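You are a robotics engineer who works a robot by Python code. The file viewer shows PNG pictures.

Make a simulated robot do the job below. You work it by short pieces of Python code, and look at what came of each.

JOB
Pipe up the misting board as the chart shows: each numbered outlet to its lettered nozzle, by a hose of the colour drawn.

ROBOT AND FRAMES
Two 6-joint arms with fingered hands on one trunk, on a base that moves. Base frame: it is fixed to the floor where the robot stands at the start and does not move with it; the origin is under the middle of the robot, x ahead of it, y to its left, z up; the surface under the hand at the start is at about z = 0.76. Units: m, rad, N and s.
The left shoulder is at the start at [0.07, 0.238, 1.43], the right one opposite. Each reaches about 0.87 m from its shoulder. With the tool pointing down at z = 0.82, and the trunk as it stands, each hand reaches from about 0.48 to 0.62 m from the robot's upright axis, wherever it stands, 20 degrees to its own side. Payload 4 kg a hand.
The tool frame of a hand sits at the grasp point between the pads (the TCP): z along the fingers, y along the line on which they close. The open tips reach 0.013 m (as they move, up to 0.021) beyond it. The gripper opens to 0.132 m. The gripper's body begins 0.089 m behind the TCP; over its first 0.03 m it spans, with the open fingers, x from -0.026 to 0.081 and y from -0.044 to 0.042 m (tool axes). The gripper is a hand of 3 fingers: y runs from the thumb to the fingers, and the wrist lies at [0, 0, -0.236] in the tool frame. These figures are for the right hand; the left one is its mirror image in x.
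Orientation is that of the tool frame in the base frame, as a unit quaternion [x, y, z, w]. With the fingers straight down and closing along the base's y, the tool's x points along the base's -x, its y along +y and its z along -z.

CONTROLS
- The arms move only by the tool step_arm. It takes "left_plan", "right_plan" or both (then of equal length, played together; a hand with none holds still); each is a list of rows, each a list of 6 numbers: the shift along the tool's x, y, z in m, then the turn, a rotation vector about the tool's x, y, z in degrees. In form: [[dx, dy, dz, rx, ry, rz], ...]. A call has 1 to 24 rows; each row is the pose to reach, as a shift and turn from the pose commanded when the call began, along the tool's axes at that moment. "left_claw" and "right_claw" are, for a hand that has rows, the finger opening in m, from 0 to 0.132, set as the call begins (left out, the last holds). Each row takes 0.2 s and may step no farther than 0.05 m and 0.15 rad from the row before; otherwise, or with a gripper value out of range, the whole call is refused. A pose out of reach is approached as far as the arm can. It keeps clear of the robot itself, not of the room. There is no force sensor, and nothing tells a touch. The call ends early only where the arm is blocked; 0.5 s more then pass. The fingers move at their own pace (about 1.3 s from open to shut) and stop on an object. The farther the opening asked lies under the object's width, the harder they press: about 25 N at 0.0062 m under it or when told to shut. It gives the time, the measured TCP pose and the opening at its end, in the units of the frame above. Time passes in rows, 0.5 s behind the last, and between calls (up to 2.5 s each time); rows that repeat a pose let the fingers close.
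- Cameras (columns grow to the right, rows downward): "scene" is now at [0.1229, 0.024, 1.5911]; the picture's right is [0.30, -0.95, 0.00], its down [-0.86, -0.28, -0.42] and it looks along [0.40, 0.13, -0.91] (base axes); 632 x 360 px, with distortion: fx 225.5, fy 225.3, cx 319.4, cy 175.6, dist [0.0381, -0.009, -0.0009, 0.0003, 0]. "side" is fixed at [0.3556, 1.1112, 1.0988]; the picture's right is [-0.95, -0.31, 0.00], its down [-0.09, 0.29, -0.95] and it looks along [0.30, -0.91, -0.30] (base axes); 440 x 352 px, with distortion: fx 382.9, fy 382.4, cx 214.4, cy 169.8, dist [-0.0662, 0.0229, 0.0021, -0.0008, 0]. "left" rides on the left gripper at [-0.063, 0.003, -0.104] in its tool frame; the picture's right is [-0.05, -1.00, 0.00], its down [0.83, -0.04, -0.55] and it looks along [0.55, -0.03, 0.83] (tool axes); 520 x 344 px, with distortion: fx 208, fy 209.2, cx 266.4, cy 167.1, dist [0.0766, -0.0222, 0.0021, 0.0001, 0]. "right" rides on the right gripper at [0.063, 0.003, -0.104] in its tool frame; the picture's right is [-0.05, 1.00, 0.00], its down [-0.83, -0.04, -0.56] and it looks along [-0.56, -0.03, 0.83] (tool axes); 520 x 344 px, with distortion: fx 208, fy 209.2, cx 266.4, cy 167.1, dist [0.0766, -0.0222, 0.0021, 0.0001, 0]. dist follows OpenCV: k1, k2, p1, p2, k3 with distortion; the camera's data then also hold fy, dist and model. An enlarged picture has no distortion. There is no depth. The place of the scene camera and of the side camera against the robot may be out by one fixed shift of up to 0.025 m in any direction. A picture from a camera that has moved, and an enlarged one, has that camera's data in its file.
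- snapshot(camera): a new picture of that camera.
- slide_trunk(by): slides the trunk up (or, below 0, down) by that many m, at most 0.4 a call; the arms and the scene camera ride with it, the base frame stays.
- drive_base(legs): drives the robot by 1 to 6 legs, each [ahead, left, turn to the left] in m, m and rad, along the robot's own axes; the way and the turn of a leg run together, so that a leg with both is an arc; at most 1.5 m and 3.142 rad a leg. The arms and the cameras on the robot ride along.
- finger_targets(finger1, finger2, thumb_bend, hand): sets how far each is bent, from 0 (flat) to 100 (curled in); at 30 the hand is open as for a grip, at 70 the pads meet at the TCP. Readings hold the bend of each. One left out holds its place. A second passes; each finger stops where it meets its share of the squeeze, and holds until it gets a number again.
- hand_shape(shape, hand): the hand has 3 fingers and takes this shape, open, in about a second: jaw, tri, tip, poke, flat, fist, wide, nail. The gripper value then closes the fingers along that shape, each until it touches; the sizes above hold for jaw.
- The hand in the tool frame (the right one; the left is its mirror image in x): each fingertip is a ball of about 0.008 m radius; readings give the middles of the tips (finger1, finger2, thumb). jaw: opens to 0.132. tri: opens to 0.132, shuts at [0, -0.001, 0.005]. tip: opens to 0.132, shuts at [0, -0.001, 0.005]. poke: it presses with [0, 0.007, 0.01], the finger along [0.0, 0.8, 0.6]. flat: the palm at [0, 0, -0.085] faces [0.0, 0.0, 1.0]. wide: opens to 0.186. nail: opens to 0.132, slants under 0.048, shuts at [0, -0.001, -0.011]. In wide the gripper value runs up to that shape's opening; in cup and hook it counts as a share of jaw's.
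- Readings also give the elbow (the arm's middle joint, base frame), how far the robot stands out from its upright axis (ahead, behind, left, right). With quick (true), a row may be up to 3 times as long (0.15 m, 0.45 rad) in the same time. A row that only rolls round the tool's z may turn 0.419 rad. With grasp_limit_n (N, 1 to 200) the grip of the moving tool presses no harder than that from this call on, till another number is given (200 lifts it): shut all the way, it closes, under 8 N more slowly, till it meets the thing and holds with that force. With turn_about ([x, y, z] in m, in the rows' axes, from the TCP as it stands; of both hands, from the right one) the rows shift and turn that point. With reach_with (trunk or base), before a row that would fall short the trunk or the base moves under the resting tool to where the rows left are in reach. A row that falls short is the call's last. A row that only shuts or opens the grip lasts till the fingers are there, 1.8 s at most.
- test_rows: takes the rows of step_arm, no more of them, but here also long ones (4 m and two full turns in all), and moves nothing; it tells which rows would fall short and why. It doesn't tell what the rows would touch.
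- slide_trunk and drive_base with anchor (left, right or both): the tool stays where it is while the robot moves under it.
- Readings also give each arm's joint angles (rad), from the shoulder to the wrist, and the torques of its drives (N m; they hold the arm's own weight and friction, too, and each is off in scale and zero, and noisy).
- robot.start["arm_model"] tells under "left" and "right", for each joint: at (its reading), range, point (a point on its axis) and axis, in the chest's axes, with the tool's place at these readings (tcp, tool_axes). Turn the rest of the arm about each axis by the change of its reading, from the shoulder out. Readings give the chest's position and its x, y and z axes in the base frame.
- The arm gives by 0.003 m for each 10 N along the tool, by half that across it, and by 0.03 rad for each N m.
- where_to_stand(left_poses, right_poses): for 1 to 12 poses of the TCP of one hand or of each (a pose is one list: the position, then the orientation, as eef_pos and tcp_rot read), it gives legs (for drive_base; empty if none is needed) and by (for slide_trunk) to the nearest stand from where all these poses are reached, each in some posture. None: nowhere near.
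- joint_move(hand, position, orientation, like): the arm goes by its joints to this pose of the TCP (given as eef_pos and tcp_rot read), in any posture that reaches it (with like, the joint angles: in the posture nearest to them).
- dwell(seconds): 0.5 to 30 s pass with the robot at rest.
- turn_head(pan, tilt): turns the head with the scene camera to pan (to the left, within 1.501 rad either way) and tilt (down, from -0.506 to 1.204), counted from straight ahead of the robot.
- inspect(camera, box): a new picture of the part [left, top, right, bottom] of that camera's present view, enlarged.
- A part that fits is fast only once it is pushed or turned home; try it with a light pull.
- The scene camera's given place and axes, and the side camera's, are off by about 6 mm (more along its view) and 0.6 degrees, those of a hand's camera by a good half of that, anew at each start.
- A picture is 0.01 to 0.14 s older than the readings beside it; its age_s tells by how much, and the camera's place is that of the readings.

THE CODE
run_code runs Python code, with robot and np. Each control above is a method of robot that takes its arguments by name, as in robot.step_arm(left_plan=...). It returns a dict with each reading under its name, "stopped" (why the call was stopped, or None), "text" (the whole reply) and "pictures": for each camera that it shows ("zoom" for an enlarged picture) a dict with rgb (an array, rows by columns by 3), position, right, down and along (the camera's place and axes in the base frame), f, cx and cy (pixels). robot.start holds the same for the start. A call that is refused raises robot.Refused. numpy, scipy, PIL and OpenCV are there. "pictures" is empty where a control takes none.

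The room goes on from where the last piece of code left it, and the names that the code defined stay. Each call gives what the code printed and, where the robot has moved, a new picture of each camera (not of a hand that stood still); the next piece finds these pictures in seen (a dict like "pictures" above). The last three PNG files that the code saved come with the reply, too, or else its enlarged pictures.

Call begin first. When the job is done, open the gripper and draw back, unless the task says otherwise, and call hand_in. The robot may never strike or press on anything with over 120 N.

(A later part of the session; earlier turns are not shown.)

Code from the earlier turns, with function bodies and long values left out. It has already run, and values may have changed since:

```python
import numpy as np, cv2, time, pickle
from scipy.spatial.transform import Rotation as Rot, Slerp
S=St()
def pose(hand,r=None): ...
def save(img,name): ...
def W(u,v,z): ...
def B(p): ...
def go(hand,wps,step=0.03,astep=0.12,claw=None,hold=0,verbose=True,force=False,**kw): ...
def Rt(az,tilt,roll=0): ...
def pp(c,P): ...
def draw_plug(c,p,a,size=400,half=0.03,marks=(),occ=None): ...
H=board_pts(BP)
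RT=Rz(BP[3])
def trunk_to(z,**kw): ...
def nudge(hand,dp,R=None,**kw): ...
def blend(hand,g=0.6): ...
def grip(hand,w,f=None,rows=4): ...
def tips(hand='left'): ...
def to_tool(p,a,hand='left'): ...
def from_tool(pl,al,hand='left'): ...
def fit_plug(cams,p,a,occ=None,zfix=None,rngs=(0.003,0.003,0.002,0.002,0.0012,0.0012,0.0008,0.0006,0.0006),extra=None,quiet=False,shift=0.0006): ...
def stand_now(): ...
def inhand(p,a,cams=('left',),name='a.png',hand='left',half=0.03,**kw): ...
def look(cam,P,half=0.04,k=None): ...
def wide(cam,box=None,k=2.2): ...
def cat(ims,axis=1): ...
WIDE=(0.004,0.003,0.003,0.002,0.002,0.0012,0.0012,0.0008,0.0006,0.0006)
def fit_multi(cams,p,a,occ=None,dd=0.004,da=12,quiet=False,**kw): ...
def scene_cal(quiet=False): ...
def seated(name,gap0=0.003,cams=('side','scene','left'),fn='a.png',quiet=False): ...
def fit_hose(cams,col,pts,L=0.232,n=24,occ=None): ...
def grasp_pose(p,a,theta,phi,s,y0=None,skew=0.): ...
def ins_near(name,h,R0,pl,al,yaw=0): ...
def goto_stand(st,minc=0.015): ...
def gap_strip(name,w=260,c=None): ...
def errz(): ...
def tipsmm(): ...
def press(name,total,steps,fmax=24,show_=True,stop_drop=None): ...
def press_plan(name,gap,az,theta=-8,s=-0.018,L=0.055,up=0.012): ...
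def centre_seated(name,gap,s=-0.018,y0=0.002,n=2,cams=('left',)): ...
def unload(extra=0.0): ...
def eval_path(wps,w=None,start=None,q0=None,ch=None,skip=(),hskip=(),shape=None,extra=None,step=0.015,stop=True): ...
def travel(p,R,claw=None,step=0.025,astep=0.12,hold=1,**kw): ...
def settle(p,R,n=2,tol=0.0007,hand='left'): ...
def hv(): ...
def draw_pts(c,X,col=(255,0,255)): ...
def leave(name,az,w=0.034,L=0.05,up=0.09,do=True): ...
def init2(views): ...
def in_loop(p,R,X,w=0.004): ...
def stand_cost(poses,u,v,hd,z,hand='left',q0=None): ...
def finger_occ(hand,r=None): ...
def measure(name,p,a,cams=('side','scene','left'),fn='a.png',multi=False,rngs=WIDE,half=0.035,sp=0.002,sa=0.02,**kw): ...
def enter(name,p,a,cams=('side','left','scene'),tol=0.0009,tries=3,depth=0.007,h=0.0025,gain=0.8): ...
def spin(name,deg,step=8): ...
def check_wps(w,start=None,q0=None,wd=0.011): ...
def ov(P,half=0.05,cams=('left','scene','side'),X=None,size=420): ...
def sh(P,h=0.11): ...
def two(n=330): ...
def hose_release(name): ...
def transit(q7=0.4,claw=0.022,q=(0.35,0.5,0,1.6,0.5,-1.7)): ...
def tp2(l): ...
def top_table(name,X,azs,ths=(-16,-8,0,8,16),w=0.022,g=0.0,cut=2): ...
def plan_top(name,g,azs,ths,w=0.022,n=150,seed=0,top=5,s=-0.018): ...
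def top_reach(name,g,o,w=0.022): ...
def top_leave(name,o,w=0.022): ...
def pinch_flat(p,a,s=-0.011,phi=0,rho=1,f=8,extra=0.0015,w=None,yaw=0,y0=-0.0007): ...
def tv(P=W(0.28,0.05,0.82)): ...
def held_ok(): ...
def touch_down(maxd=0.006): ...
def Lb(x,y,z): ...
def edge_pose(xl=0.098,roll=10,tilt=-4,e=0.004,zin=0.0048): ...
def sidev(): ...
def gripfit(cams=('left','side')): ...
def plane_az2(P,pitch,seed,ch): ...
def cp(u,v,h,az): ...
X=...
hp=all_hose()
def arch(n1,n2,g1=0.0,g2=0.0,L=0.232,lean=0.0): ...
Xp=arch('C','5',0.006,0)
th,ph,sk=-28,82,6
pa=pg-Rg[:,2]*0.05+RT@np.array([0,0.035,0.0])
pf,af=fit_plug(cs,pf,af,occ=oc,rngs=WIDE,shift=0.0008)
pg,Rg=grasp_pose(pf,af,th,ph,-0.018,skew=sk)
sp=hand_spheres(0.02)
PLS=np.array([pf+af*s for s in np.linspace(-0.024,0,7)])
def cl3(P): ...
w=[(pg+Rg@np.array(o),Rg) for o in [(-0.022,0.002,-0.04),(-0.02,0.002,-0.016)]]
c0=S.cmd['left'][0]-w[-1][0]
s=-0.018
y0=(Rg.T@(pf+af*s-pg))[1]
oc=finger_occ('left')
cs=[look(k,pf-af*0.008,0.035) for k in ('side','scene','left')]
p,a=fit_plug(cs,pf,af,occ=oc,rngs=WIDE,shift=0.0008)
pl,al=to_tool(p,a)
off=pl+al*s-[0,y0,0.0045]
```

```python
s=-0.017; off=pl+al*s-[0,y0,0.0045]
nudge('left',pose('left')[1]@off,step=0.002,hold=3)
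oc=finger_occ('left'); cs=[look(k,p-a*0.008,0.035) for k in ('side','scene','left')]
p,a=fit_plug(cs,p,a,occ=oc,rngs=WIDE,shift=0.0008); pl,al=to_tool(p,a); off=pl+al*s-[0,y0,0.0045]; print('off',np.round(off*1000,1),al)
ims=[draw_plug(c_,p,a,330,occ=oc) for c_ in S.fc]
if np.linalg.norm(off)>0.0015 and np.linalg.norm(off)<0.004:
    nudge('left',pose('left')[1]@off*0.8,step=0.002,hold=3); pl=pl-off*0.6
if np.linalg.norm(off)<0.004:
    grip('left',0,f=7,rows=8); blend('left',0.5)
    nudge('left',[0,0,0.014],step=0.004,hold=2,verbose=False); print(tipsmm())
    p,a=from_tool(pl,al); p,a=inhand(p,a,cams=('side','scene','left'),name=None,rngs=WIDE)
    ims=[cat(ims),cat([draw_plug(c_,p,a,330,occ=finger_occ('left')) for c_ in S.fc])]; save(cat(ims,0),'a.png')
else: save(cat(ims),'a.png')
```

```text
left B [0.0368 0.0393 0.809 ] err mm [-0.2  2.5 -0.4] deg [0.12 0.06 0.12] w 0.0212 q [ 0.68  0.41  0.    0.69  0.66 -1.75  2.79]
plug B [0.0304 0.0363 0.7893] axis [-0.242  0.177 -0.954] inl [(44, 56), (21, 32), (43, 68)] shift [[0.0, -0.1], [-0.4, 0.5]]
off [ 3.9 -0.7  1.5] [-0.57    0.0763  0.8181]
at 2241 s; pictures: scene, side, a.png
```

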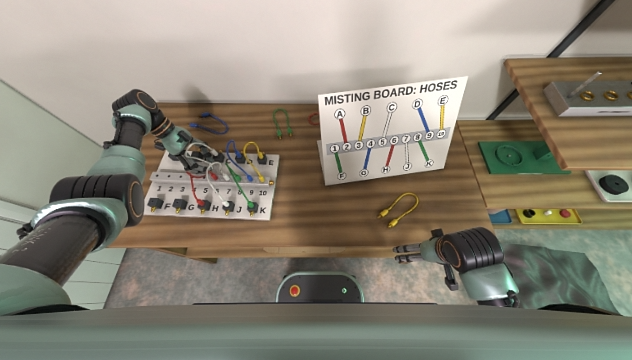

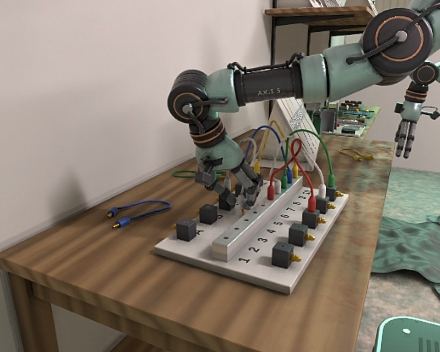

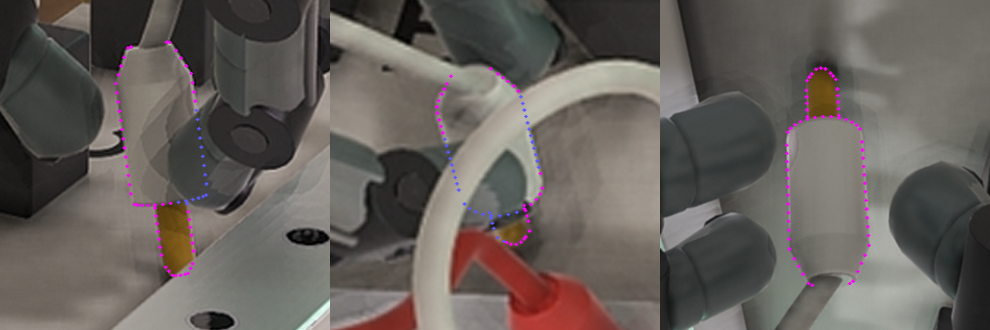

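```python
pm,Rm=pose('left'); print(clearance(pm,Rm,0.0212),hose_clear(pm,Rm,X[:-3],0.0212))
for s in (-0.017,-0.014,-0.012):
  for dph in (0,-8):
    for w_ in (0.021,0.017):
      M=Rot.from_rotvec(-a*np.radians(dph)).as_matrix(); R=M@Rm; P_=p+a*s-R@np.array([0,y0,0.0045]); sp=hand_spheres(w_)
      Xs=P_+sp[:,:3]@R.T; D=np.linalg.norm(Xs[:,None]-X[None,:-2],axis=2)-sp[:,3:4]-0.0025; i,j=np.unravel_index(D.argmin(),D.shape); c,ic=clearance(P_,R,sp=sp)
      print(s,dph,w_,'c %.1f (%d) own %.1f (%d,%d)'%(c*1000,ic,D.min()*1000,i,j))
save(cat([ov(W(0.035,0.03,0.83),0.05,size=500)]),'a.png'); save(wide('left',k=1.6)['rgb'],'b.png')
```

```text
(np.float64(0.00103994906351477), 33) -0.0042259841044759265
-0.017 0 0.021 c -2.8 (33) own -8.5 (27,33)
-0.017 0 0.017 c -1.3 (33) own -8.6 (27,33)
-0.017 -8 0.021 c -4.9 (33) own -4.4 (26,34)
-0.017 -8 0.017 c -2.9 (33) own -4.6 (26,34)
-0.014 0 0.021 c -2.0 (33) own -7.1 (27,33)
-0.014 0 0.017 c -0.7 (34) own -7.2 (27,33)
-0.014 -8 0.021 c -4.7 (34) own -2.4 (26,34)
-0.014 -8 0.017 c -4.0 (34) own -2.6 (26,34)
-0.012 0 0.021 c -1.4 (33) own -5.7 (27,33)
-0.012 0 0.017 c -0.8 (34) own -5.8 (27,33)
-0.012 -8 0.021 c -4.9 (34) own -1.6 (27,34)
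-0.012 -8 0.017 c -4.1 (34) own -1.6 (27,34)
at 2241 s; pictures: a.png, b.png
```

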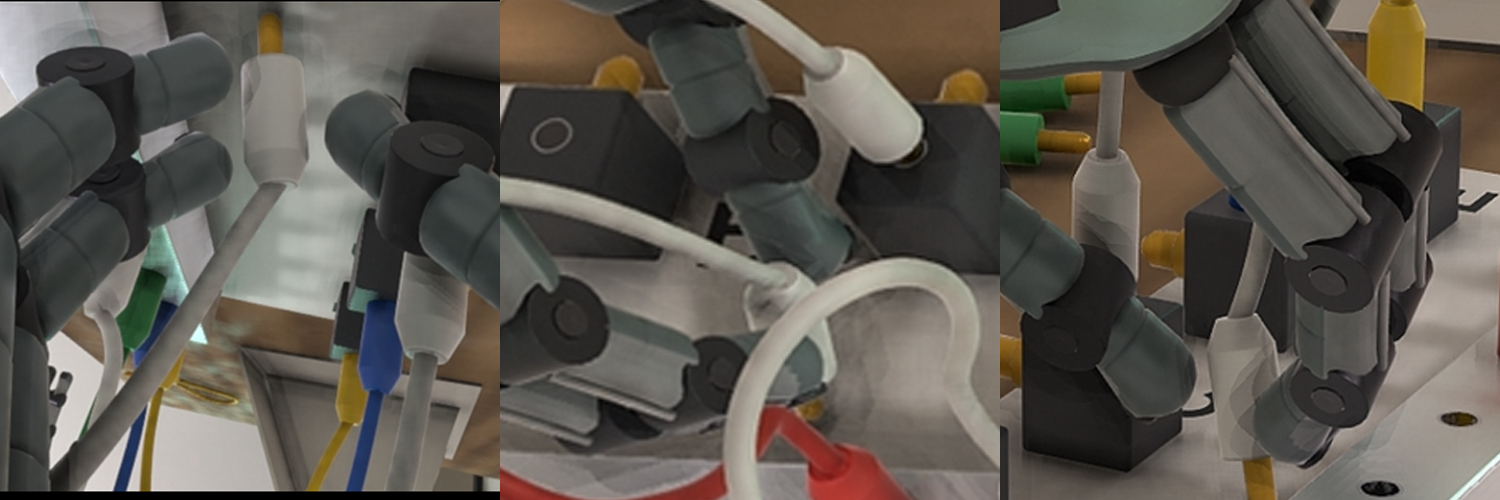

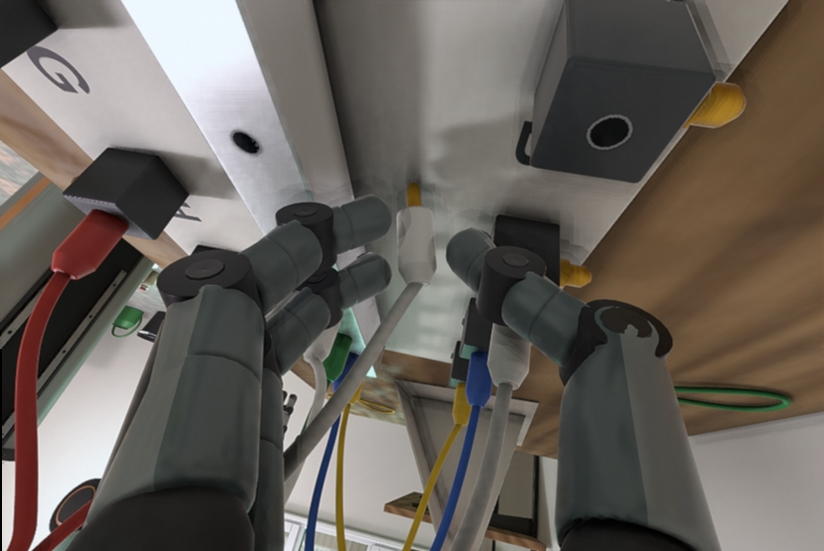

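```python
blend('left',0.6)
nudge('left',Rm@np.array([0.0003,0,0.0025]),step=0.002,hold=2)
pl,al=to_tool(p,a); h0=hv()
grip('left',0,f=7,rows=8); h1=hv(); blend('left',0.5)
nudge('left',np.array([0,0,0.012])+RT@np.array([-0.002,0.006,0]),step=0.004,hold=2,verbose=False); print(tipsmm())
p,a=from_tool(pl-[0.0015,0,0],al); oc=finger_occ('left'); cs=[look(k,p-a*0.008,0.035) for k in ('left','side','scene')]
p,a=fit_multi(cs,p,a,occ=oc,dd=0.002,da=8,shift=0.0008); S.pl,S.al=to_tool(p,a); print(S.pl*1000,S.al)
T_=tips('left')-p; s_=T_@a; print(np.round(s_*1000,1),np.round(np.linalg.norm(T_-s_[:,None]*a,axis=1)*1000,1))
save(cat([h0,h1]+[draw_plug(c_,p,a,347,occ=oc) for c_ in S.fc]),'a.png')
```

```text
left B [0.0355 0.0384 0.8077] err mm [-0.9  1.4  0.6] deg [-0.04 -0.03  0.15] w 0.0215 q [ 0.68  0.41  0.    0.68  0.66 -1.75  2.79]
grip 0.0078 [69.0, 67.0, 69.0] [[-11.5, 10.6, 4.5], [12.4, 14.2, 5.3], [-0.5, -10.9, 3.0]]
[[-11.5, 10.6, 4.5], [12.4, 14.2, 5.3], [-0.5, -10.9, 3.0]]
score 2.11 plug B [0.0311 0.0399 0.8021] axis [-0.039  0.126 -0.991] inl [(10, 50), (8, 36), (19, 23)] shift [[-0.3, 0.4], [0.1, -0.2]]
[-5.4389  0.107  16.7722] [-0.5375 -0.1326  0.8328]
[ -8.4 -21.  -12.7] [15.1 14.4 13.2]
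at 2246 s; pictures: scene, left, side, a.png
```

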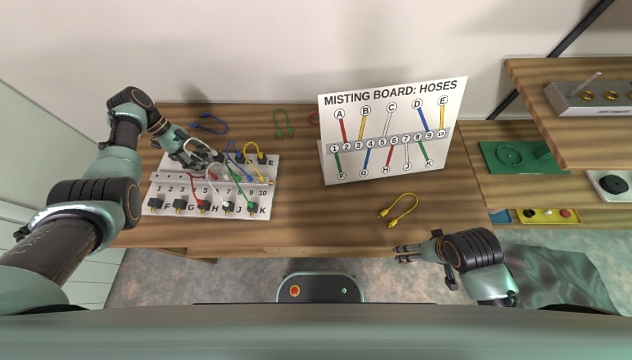

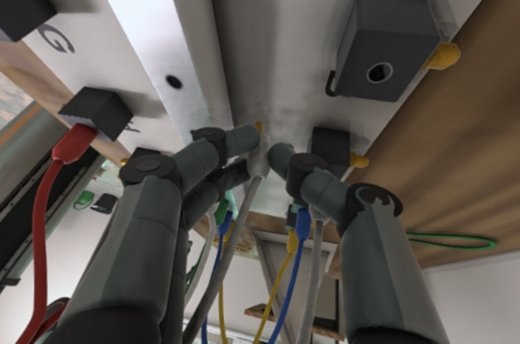

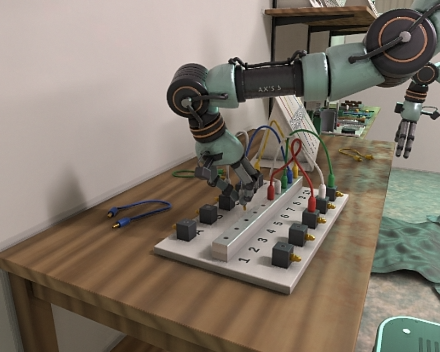

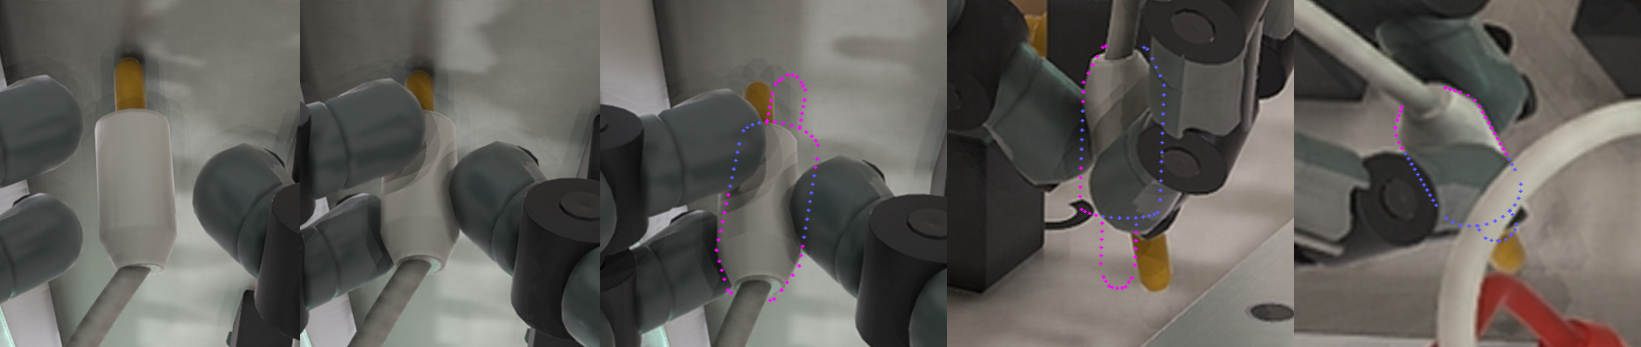

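```python
def uncrop(c,m,uv,size,half=0.03):
    u=pp(c,m)[0]; r=half*c['f']/((m-c['position'])@c['along']); s=size/(2*r); return (np.array(uv,float)-size/2)/s+u
m=p-a*0.006; fc=list(S.fc)
views=[(c_,uncrop(c_,m,t_,347),uncrop(c_,m,r_,347)) for c_,t_,r_ in zip(fc,[(157,83),(210,290),(218,270)],[(155,283),(173,56),(161,100)])]
p,a=init2(views); p,a=fit_plug(cs,p,a,occ=oc,rngs=WIDE[2:],shift=0.0008); S.pl,S.al=to_tool(p,a); print(S.pl*1000,S.al)
T_=tips('left')-p; s_=T_@a; print(np.round(s_*1000,1),np.round(np.linalg.norm(T_-s_[:,None]*a,axis=1)*1000,1))
save(cat([draw_plug(c_,p,a,400,occ=oc) for c_ in S.fc]),'a.png')
for az in (65,75,85):
    for h in (0.01,-0.0075,-0.014):
        P5,R5=ins_near('5',h,Rt(az,-28),S.pl,S.al); print(az,h,np.round(clearance(P5,R5,0.008)[0]*1000),round(hose_clear(P5,R5,hp,0.02)*1000),round(hose_clear(P5,R5,Xp,0.01)*1000),in_loop(P5,R5,Xp),round(stand_cost([(P5,R5)],*stand_now())[0],2))
```

```text
plug B [0.027  0.038  0.8019] axis [-0.227  0.043 -0.973] inl [(33, 45), (29, 31), (17, 18)] shift [[0.1, 0.1], [0.1, -0.1]]
[-3.8957  3.9727 18.6076] [-0.4567  0.0484  0.8883]
[ -8.7 -18.8 -16.1] [15.  14.  14.7]
65 0.01 22.0 19 2 [0, 0, 0] 0.15
65 -0.0075 4.0 24 2 [0, 0, 0] 0.0
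65 -0.014 -2.0 27 5 [0, 0, 0] 0.0
75 0.01 22.0 17 2 [0, 0, 0] 0.0
75 -0.0075 4.0 22 2 [0, 0, 0] 0.0
75 -0.014 -2.0 25 5 [0, 0, 0] 0.0
85 0.01 21.0 14 2 [0, 0, 0] 0.88
85 -0.0075 4.0 19 2 [0, 0, 0] 0.65
85 -0.014 -2.0 22 5 [0, 0, 0] 0.56
at 2246 s; pictures: a.png
```

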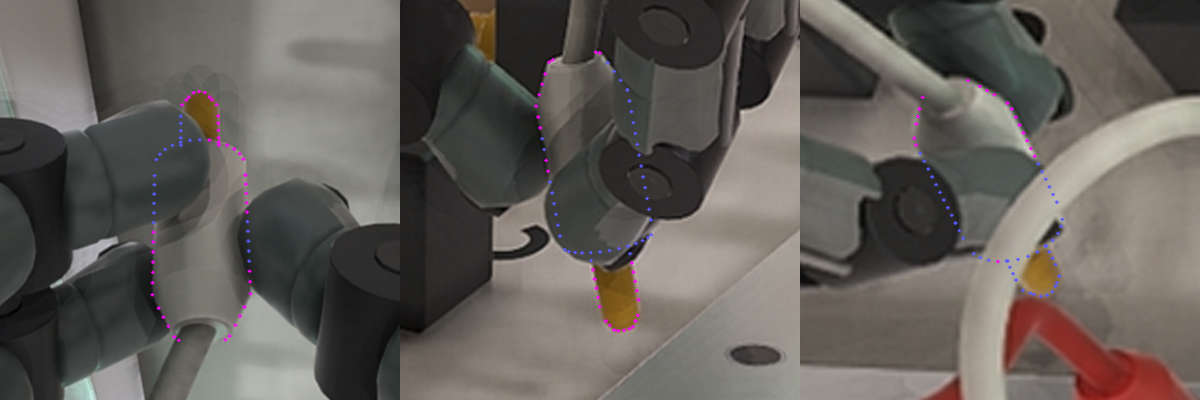

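```python
P5,R5=ins_near('5',0.011,Rt(72,-28),S.pl,S.al); pc,Rc=S.cmd['left']
Pm=P5+RT@np.array([0.035,0.003,0.003])
w=[(pc+[0,0,0.02],Rc),(Pm,R5),(P5,R5)]; r=check_wps(w,wd=0.008)
go('left',w,step=0.007,astep=0.06,hold=3)
p,a=from_tool(S.pl,S.al); p,a,e=measure('5',p,a,cams=('side','left','scene')); save(tv(W(0.02,0.03,0.86)),'b.png')
```

```text
clear 16.4 hoses 13.7 qc 0.0 [ 0.36  0.57  0.    1.23  0.98 -1.82  2.7 ]
left B [-0.0093  0.0411  0.8488] err mm [-0.6 -2.  -0.8] deg [-0.15 -0.15 -0.04] w 0.0079 q [ 0.35  0.57  0.    1.25  0.99 -1.82  2.71]
tip-hole mm [-1.03 -2.06 10.97] axis [-0.015 -0.022] vs hand [-0.3  0.3  0.8] [(28, 28), (32, 44), (30, 35)] [3, 1, 5]
at 2249 s; pictures: scene, left, side, a.png, b.png
```

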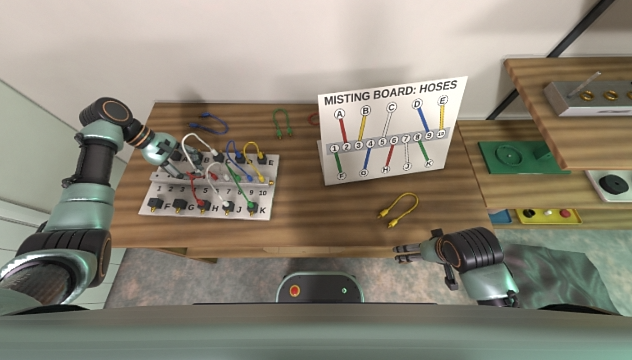

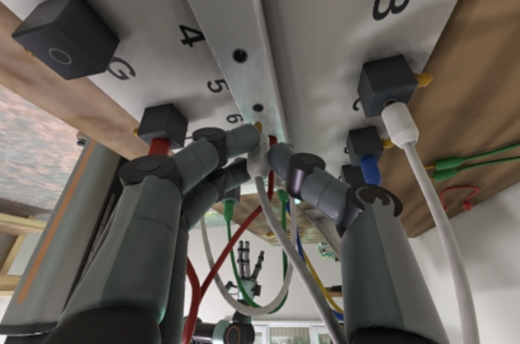

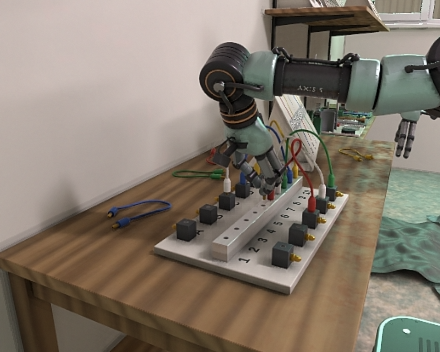

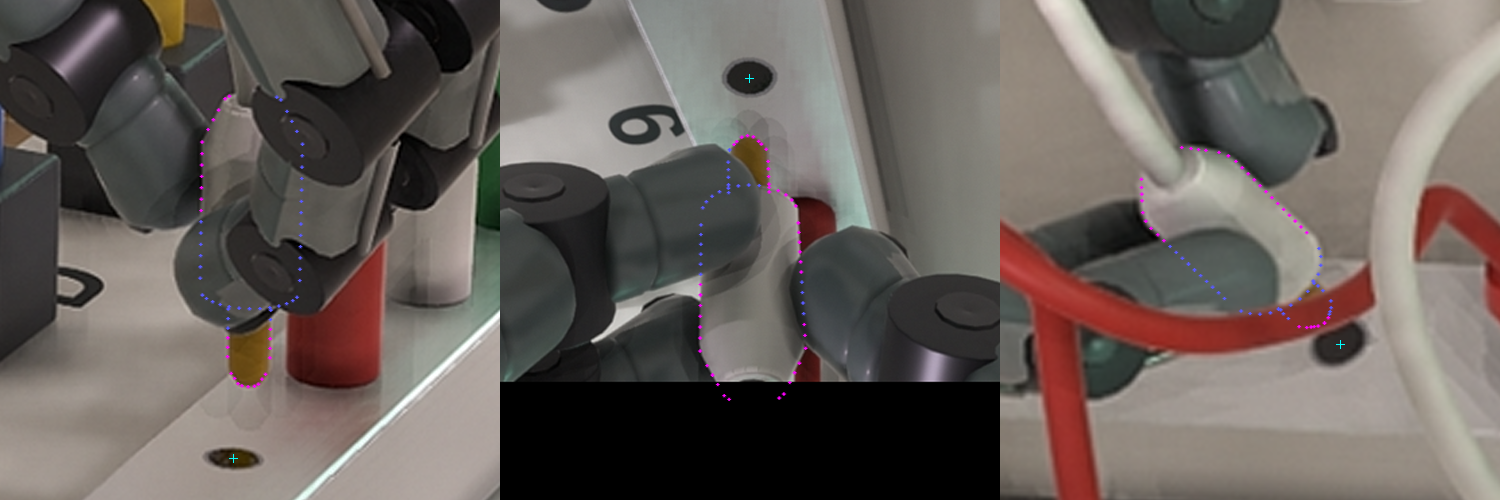

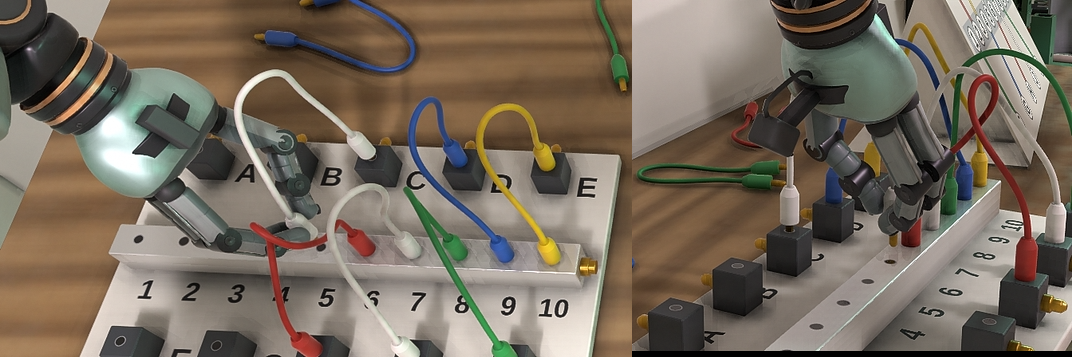

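```python
g,p,a=enter('5',p,a,depth=0.007)
```

```text
tip-hole mm [0.02 0.22 2.88] axis [ 0.001 -0.001] vs hand [-0.5  0.4  0. ] [(28, 30), (35, 45), (35, 38)] [4, 1, 5]
lag change 2.1 gap by the hand 9.1 [[-11.5, 10.6, 4.5], [11.8, 12.8, 5.0], [0.0, -10.3, 4.1]]
at 2252 s; pictures: scene, left, side, a.png
```

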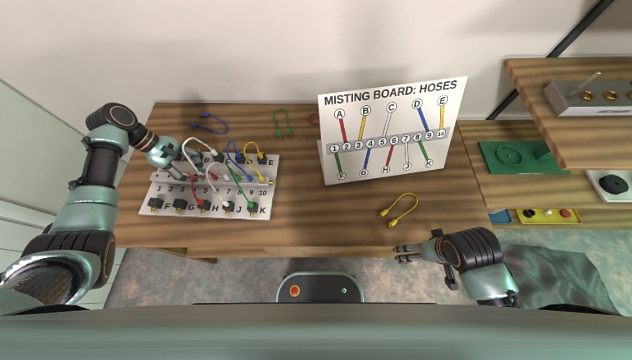

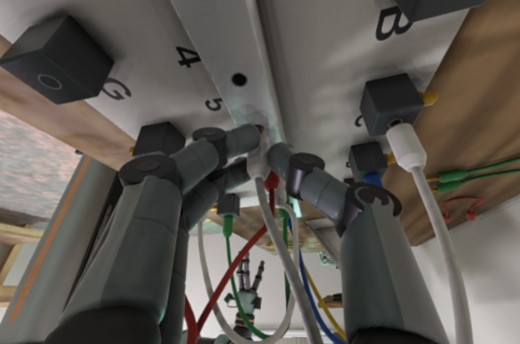

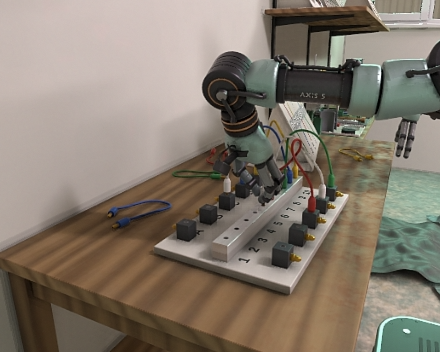

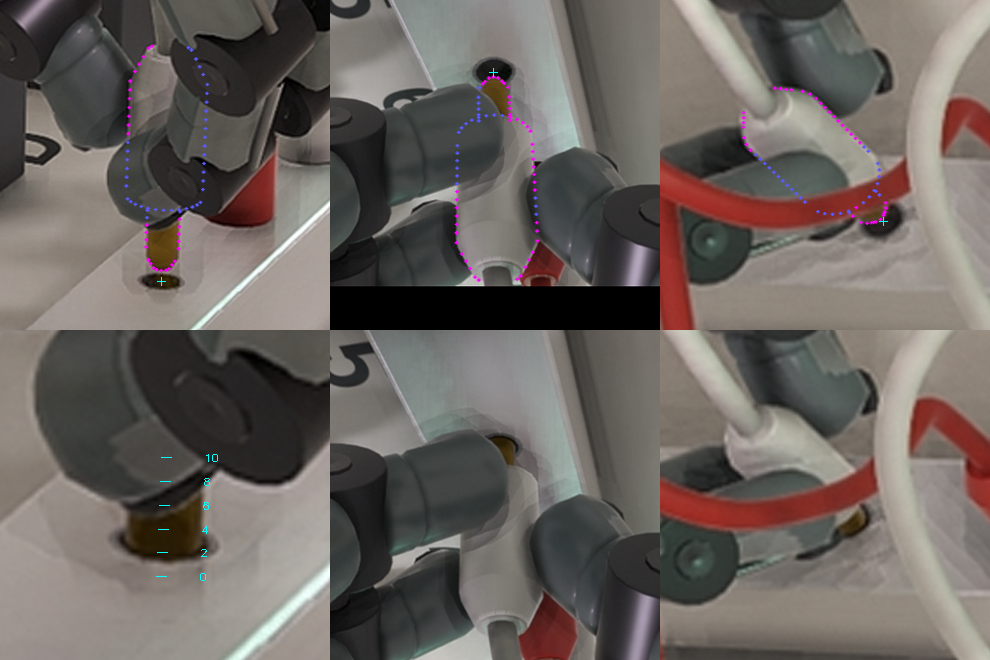

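```python
nudge('left',[0,0,-0.0035],step=0.0015,hold=3,verbose=False); print(errz(),(tips('left')[:,2]-H['5'][2])*1000)
g,p,a=seated('5',0.0065,fn=None)
unload(); grip('left',0.017,rows=4); blend('left',0.5)
pg,Rg,_=press_plan('5',g,76,theta=-19,s=-0.0195); print(eval_path([(pg,Rg)],skip=('5',))) 
go('left',(pg,Rg),step=0.003,astep=0.04,hold=3)
im=centre_seated('5',g,s=-0.0195)
g,p,a=seated('5',g,fn=None); print((tips('left')[:,2]-H['5'][2])*1000)
save(cat([im]+[draw_plug(c_,p,a,400,occ=finger_occ('left')) for c_ in S.fc]),'a.png'); save(tv(W(0.02,0.03,0.86)),'b.png')
```

```text
0.002486322325428225 [14.5884 24.2106 21.2116]
5 gap mm 6.17 axis [-0.022 -0.045 -0.999] xy [0.2 0.4] [(10, 12), (20, 24), (14, 27)]
grip 0.0169 [65.0, 65.0, 65.0] [[-12.6, 16.7, 4.7], [11.6, 17.2, 5.4], [0.3, -18.6, 4.6]]
{'c': np.float64(0.007421032996876682), 'hc': np.float64(0.01780543747603164), 'qc': 0, 'q': array([ 0.3109,  0.5178,  0.    ,  1.3393,  0.8063, -1.8044,  2.7852]), 'n': 2}
left B [-0.0117  0.0398  0.8359] err mm [-0.7 -0.3 -0.1] deg [-0.08  0.07 -0.05] w 0.0169 q [ 0.3   0.52  0.    1.36  0.81 -1.81  2.8 ]
  off [-1.1 -0.8 -0.6] [(46, 51)]
  off [-0.1  0.3 -0.2] [(44, 49)]
5 gap mm 6.78 axis [-0.018 -0.012 -1.   ] xy [0.  0.1] [(16, 41), (13, 23), (39, 45)]
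[21.8327 29.0895 26.121 ]
at 2258 s; pictures: scene, left, side, a.png, b.png
```

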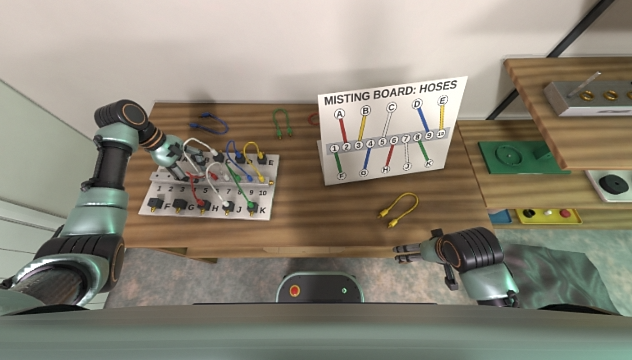

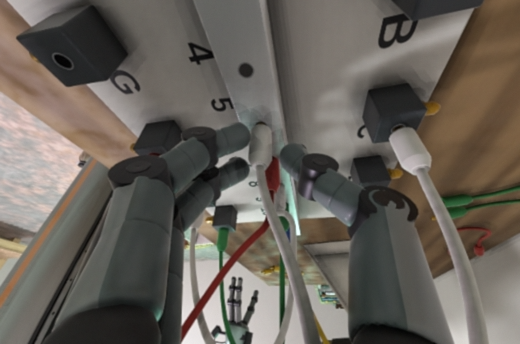

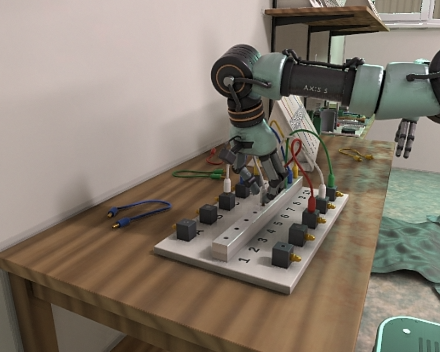

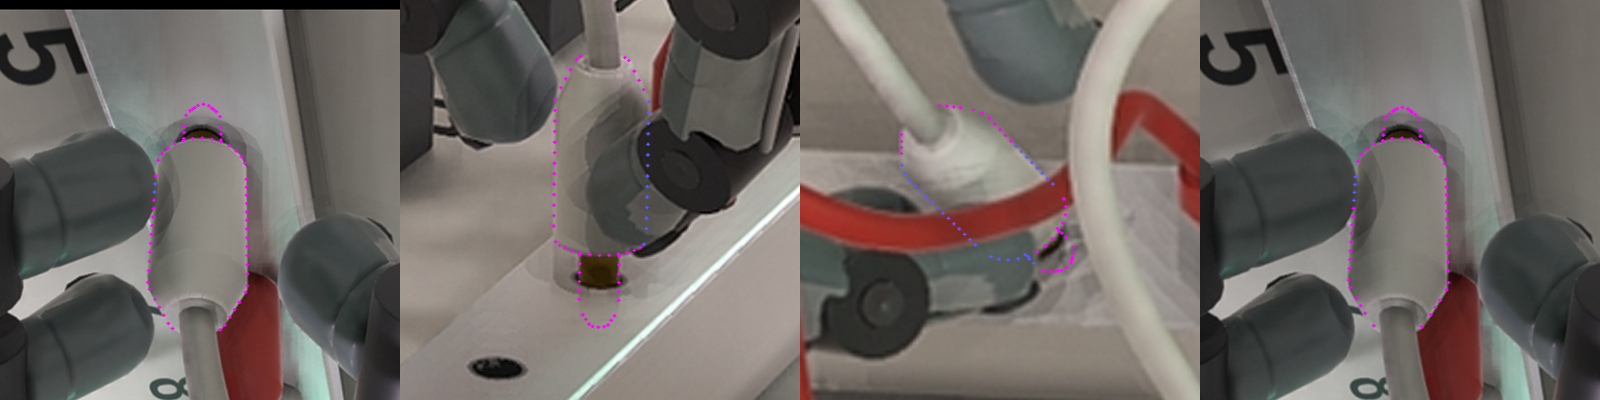

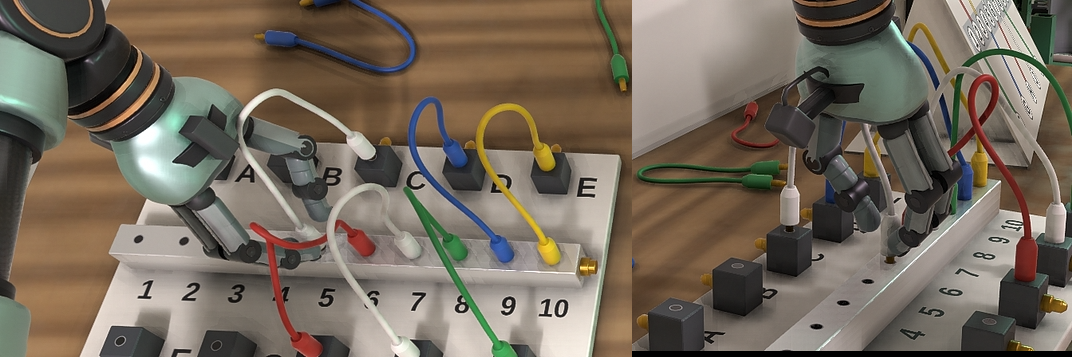

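```python
grip('left',0,f=14,rows=5)
ims=press('5',0.018,6,fmax=20); save(cat(ims),'b.png')
print('lag',round(errz()*1000,1),'tips above top',np.round((tips('left')[:,2]-H['5'][2])*1000,1))
```

```text
grip 0.004 [68.0, 71.0, 68.0] [[-12.1, 10.6, 5.0], [12.0, 6.0, 4.3], [-0.3, -11.5, 3.6]]
  down 0.7 mm  F [ 1.3  0.1 -5. ] [[-12.1, 10.6, 5.0], [12.0, 5.6, 4.7], [0.3, -10.2, 3.8]]
  down 1.0 mm  F [ 1.6 -0.6 -8.5] [[-12.1, 10.6, 5.0], [12.0, 5.6, 4.7], [0.0, -9.9, 2.5]]
  down 3.0 mm  F [  2.1  -0.9 -11.7] [[-12.1, 10.6, 5.0], [12.0, 5.6, 4.7], [0.0, -9.9, 2.5]]
  down 4.8 mm  F [  1.5   1.  -15.6] [[-12.1, 12.0, 3.9], [12.0, 5.6, 4.7], [0.8, -9.3, 2.9]]
  down 6.2 mm  F [  0.9   1.  -18.7] [[-12.1, 12.0, 3.9], [11.5, 4.4, 4.0], [0.8, -9.3, 2.9]]
  down 6.9 mm  F [  2.2   0.6 -21.6] [[-12.1, 12.0, 3.9], [12.5, 3.3, 2.8], [0.8, -9.3, 2.9]]
lag 11.1 tips above top [15.6 24.5 20.7]
at 2269 s; pictures: scene, left, side, b.png
```

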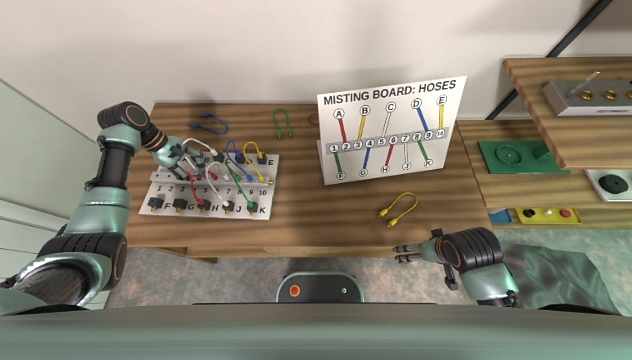

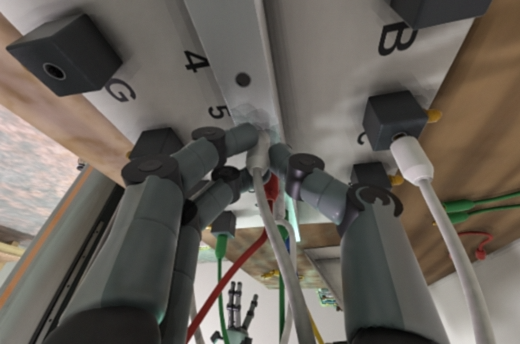

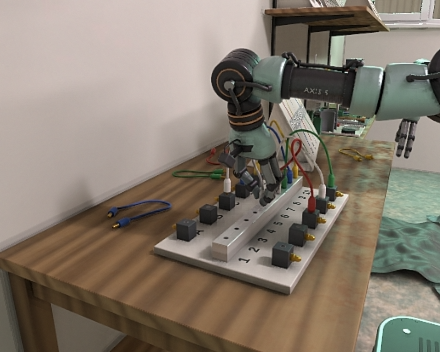

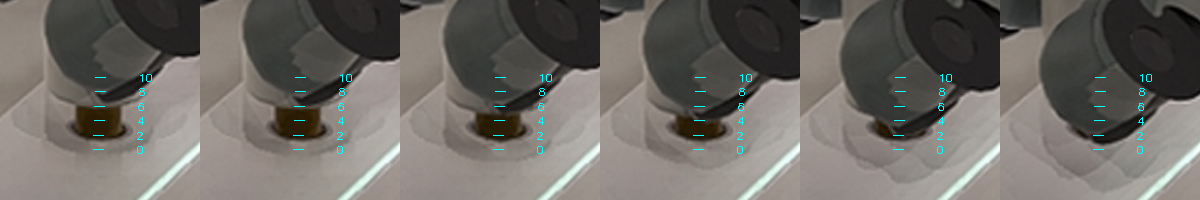

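```python
z0=pose('left')[0][2]; spin('5',-8); print((z0-pose('left')[0][2])*1000); i1=gap_strip('5',260); spin('5',8); print((z0-pose('left')[0][2])*1000); i2=gap_strip('5',260)
unload(); grip('left',0.022,rows=5); blend('left',0.5); nudge('left',[0,0,0.006],step=0.003,hold=2,verbose=False); i3=gap_strip('5',260)
g,p,a=seated('5',0.001,fn='b.png'); save(cat([i1,i2,i3]),'a.png')
```

```text
lag [ 0.2 -0.9 12. ] [ 0.2 -0.2 -0.1] [[-12.3, 11.8, 5.6], [12.5, 3.3, 2.8], [0.1, -8.2, 2.4]]
-0.9000000000000119
lag [ 0.7 -0.8 11.9] [ 0.2 -0.4 -0.2] [[-12.3, 11.8, 5.6], [12.5, 3.3, 2.8], [1.2, -9.0, 2.5]]
-0.7999999999999119
grip 0.0209 [63.0, 63.0, 64.0] [[-11.4, 18.8, 4.6], [11.7, 19.5, 5.4], [0.8, -20.2, 4.0]]
5 gap mm 3.61 axis [-0.013 -0.035 -0.999] xy [1.2 1. ] [(3, 38), (15, 23), (44, 49)]
at 2275 s; pictures: scene, left, side, b.png, a.png
```

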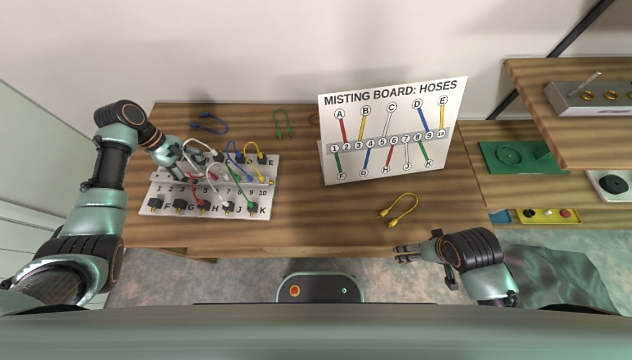

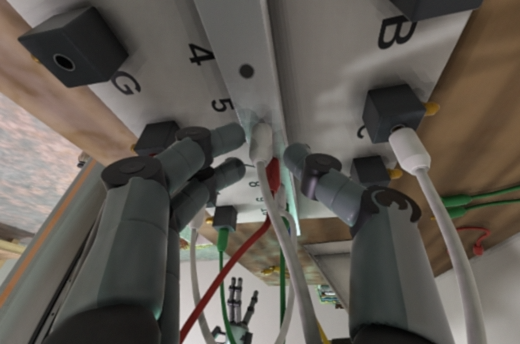

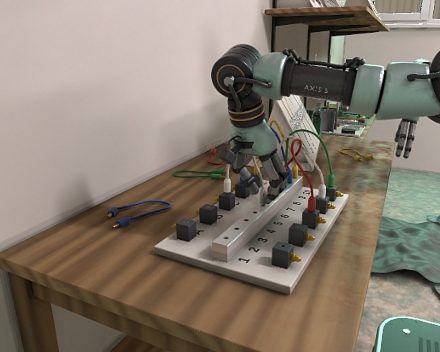

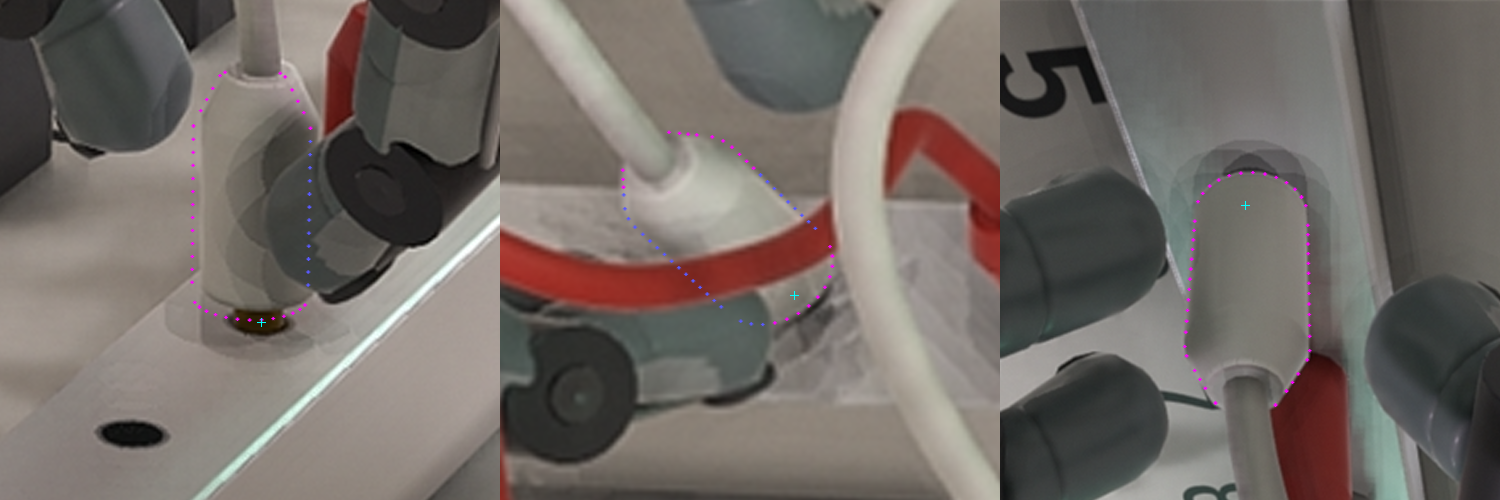

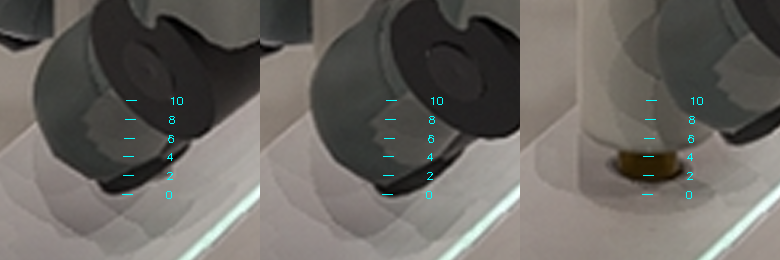

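```python
g=0.0045
pg,Rg,_=press_plan('5',g,78,theta=-8,s=-0.0185); print(eval_path([(pg,Rg)],skip=('5',)))
go('left',(pg,Rg),step=0.003,astep=0.04,hold=3)
im=centre_seated('5',g,s=-0.0185)
grip('left',0,f=16,rows=6); h_=hv()
ims=press('5',0.015,5,fmax=20); save(cat(ims),'b.png'); save(cat([im,h_,hv()]),'a.png')
print('lag',round(errz()*1000,1),'tips above top',np.round((tips('left')[:,2]-H['5'][2])*1000,1))
```

```text
{'c': np.float64(0.010914028789217722), 'hc': np.float64(0.009575928222935747), 'qc': 0, 'q': array([ 0.2469,  0.4649,  0.    ,  1.5006,  0.5957, -1.7936,  2.8768]), 'n': 2}
left B [-0.0114  0.0397  0.8327] err mm [-0.2  0.3 -0.9] deg [-0.02  0.12 -0.01] w 0.0209 q [ 0.24  0.47  0.    1.52  0.6  -1.8   2.88]
  off [-0.9 -1.  -0.9] [(48, 51)]
  off [0.3 0.4 0.7] [(45, 51)]
grip 0.0023 [70.0, 69.0, 70.0] [[-12.5, 8.6, 4.9], [13.1, 10.1, 5.3], [0.2, -8.9, 4.1]]
  down -0.4 mm  F [ 1.4 -2.2 -7.5] [[-12.5, 8.6, 4.9], [13.1, 10.1, 5.3], [0.2, -8.9, 4.1]]
  down -0.1 mm  F [ 0.2 -2.2 -9.3] [[-12.5, 8.6, 4.9], [13.1, 10.1, 5.3], [0.2, -8.9, 4.1]]
  down 3.9 mm  F [-0.2 -2.3 -9.9] [[-12.5, 8.6, 4.9], [13.1, 10.1, 5.3], [0.2, -8.9, 4.1]]
  down 5.2 mm  F [  0.7  -3.4 -12.2] [[-12.9, 8.6, 5.1], [13.1, 10.1, 5.3], [0.2, -8.9, 4.1]]
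  down 5.7 mm  F [  1.6  -3.6 -17. ] [[-12.9, 8.6, 5.1], [13.1, 10.1, 5.3], [0.2, -8.9, 4.1]]
lag 8.0 tips above top [14.4 17.7 17.2]
at 2285 s; pictures: scene, left, side, b.png, a.png
```

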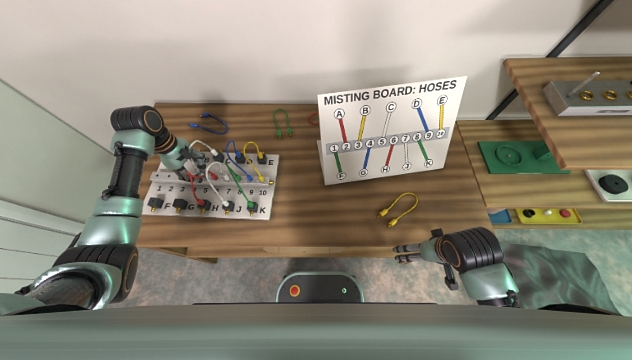

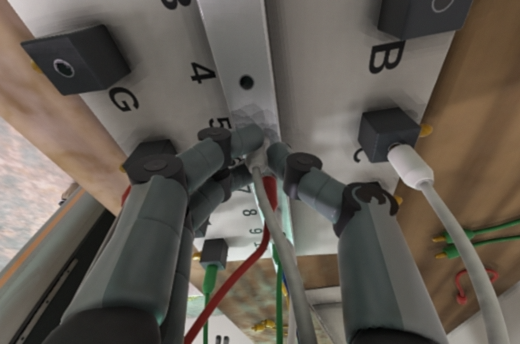

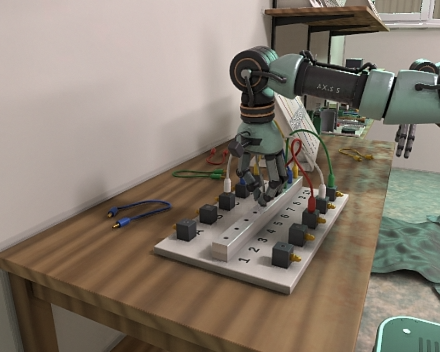

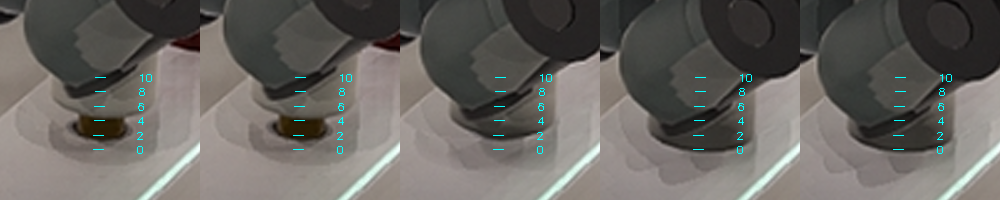

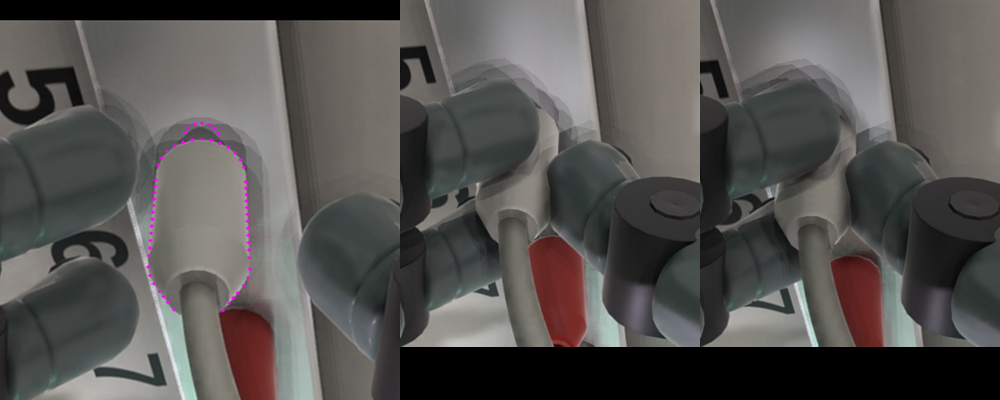

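```python
HOSES.pop('cur',None); leave('5',78,w=0.028)
Pv=W(0.03,0.03,0.87); cs=[look('side',Pv,0.09),look('scene',Pv,0.09),wide('left',k=1.3)]
Xp=arch('C','5',0.006,0); X=fit_hose(cs[1:],'white',list(Xp[::8])+[Xp[-1]],occ=finger_occ('left'))
save(cat([draw_pts(c,X) for c in cs]),'a.png'); save(cat([gap_strip('5'),gap_strip('C')]),'b.png'); print(B(X[::6]))
```

```text
grip 0.0282 [61.0, 62.0, 61.0] [[-12.6, 22.5, 5.2], [12.0, 22.0, 5.2], [0.8, -23.9, 4.1]]
leave clear 11.4 hoses 21.8 qc 0.0
lag 0.002180580233322038
lag 0.002236067977499797
[[ 0.0738  0.0163  0.8401]
 [ 0.0658  0.0194  0.8708]
 [ 0.0548  0.0199  0.9008]
 [ 0.0432  0.0215  0.9305]
 [ 0.0195  0.0344  0.9434]
 [-0.0023  0.0416  0.9229]
 [-0.0105  0.0385  0.8923]
 [-0.0141  0.0375  0.8606]]
at 2293 s; pictures: scene, left, side, a.png, b.png
```

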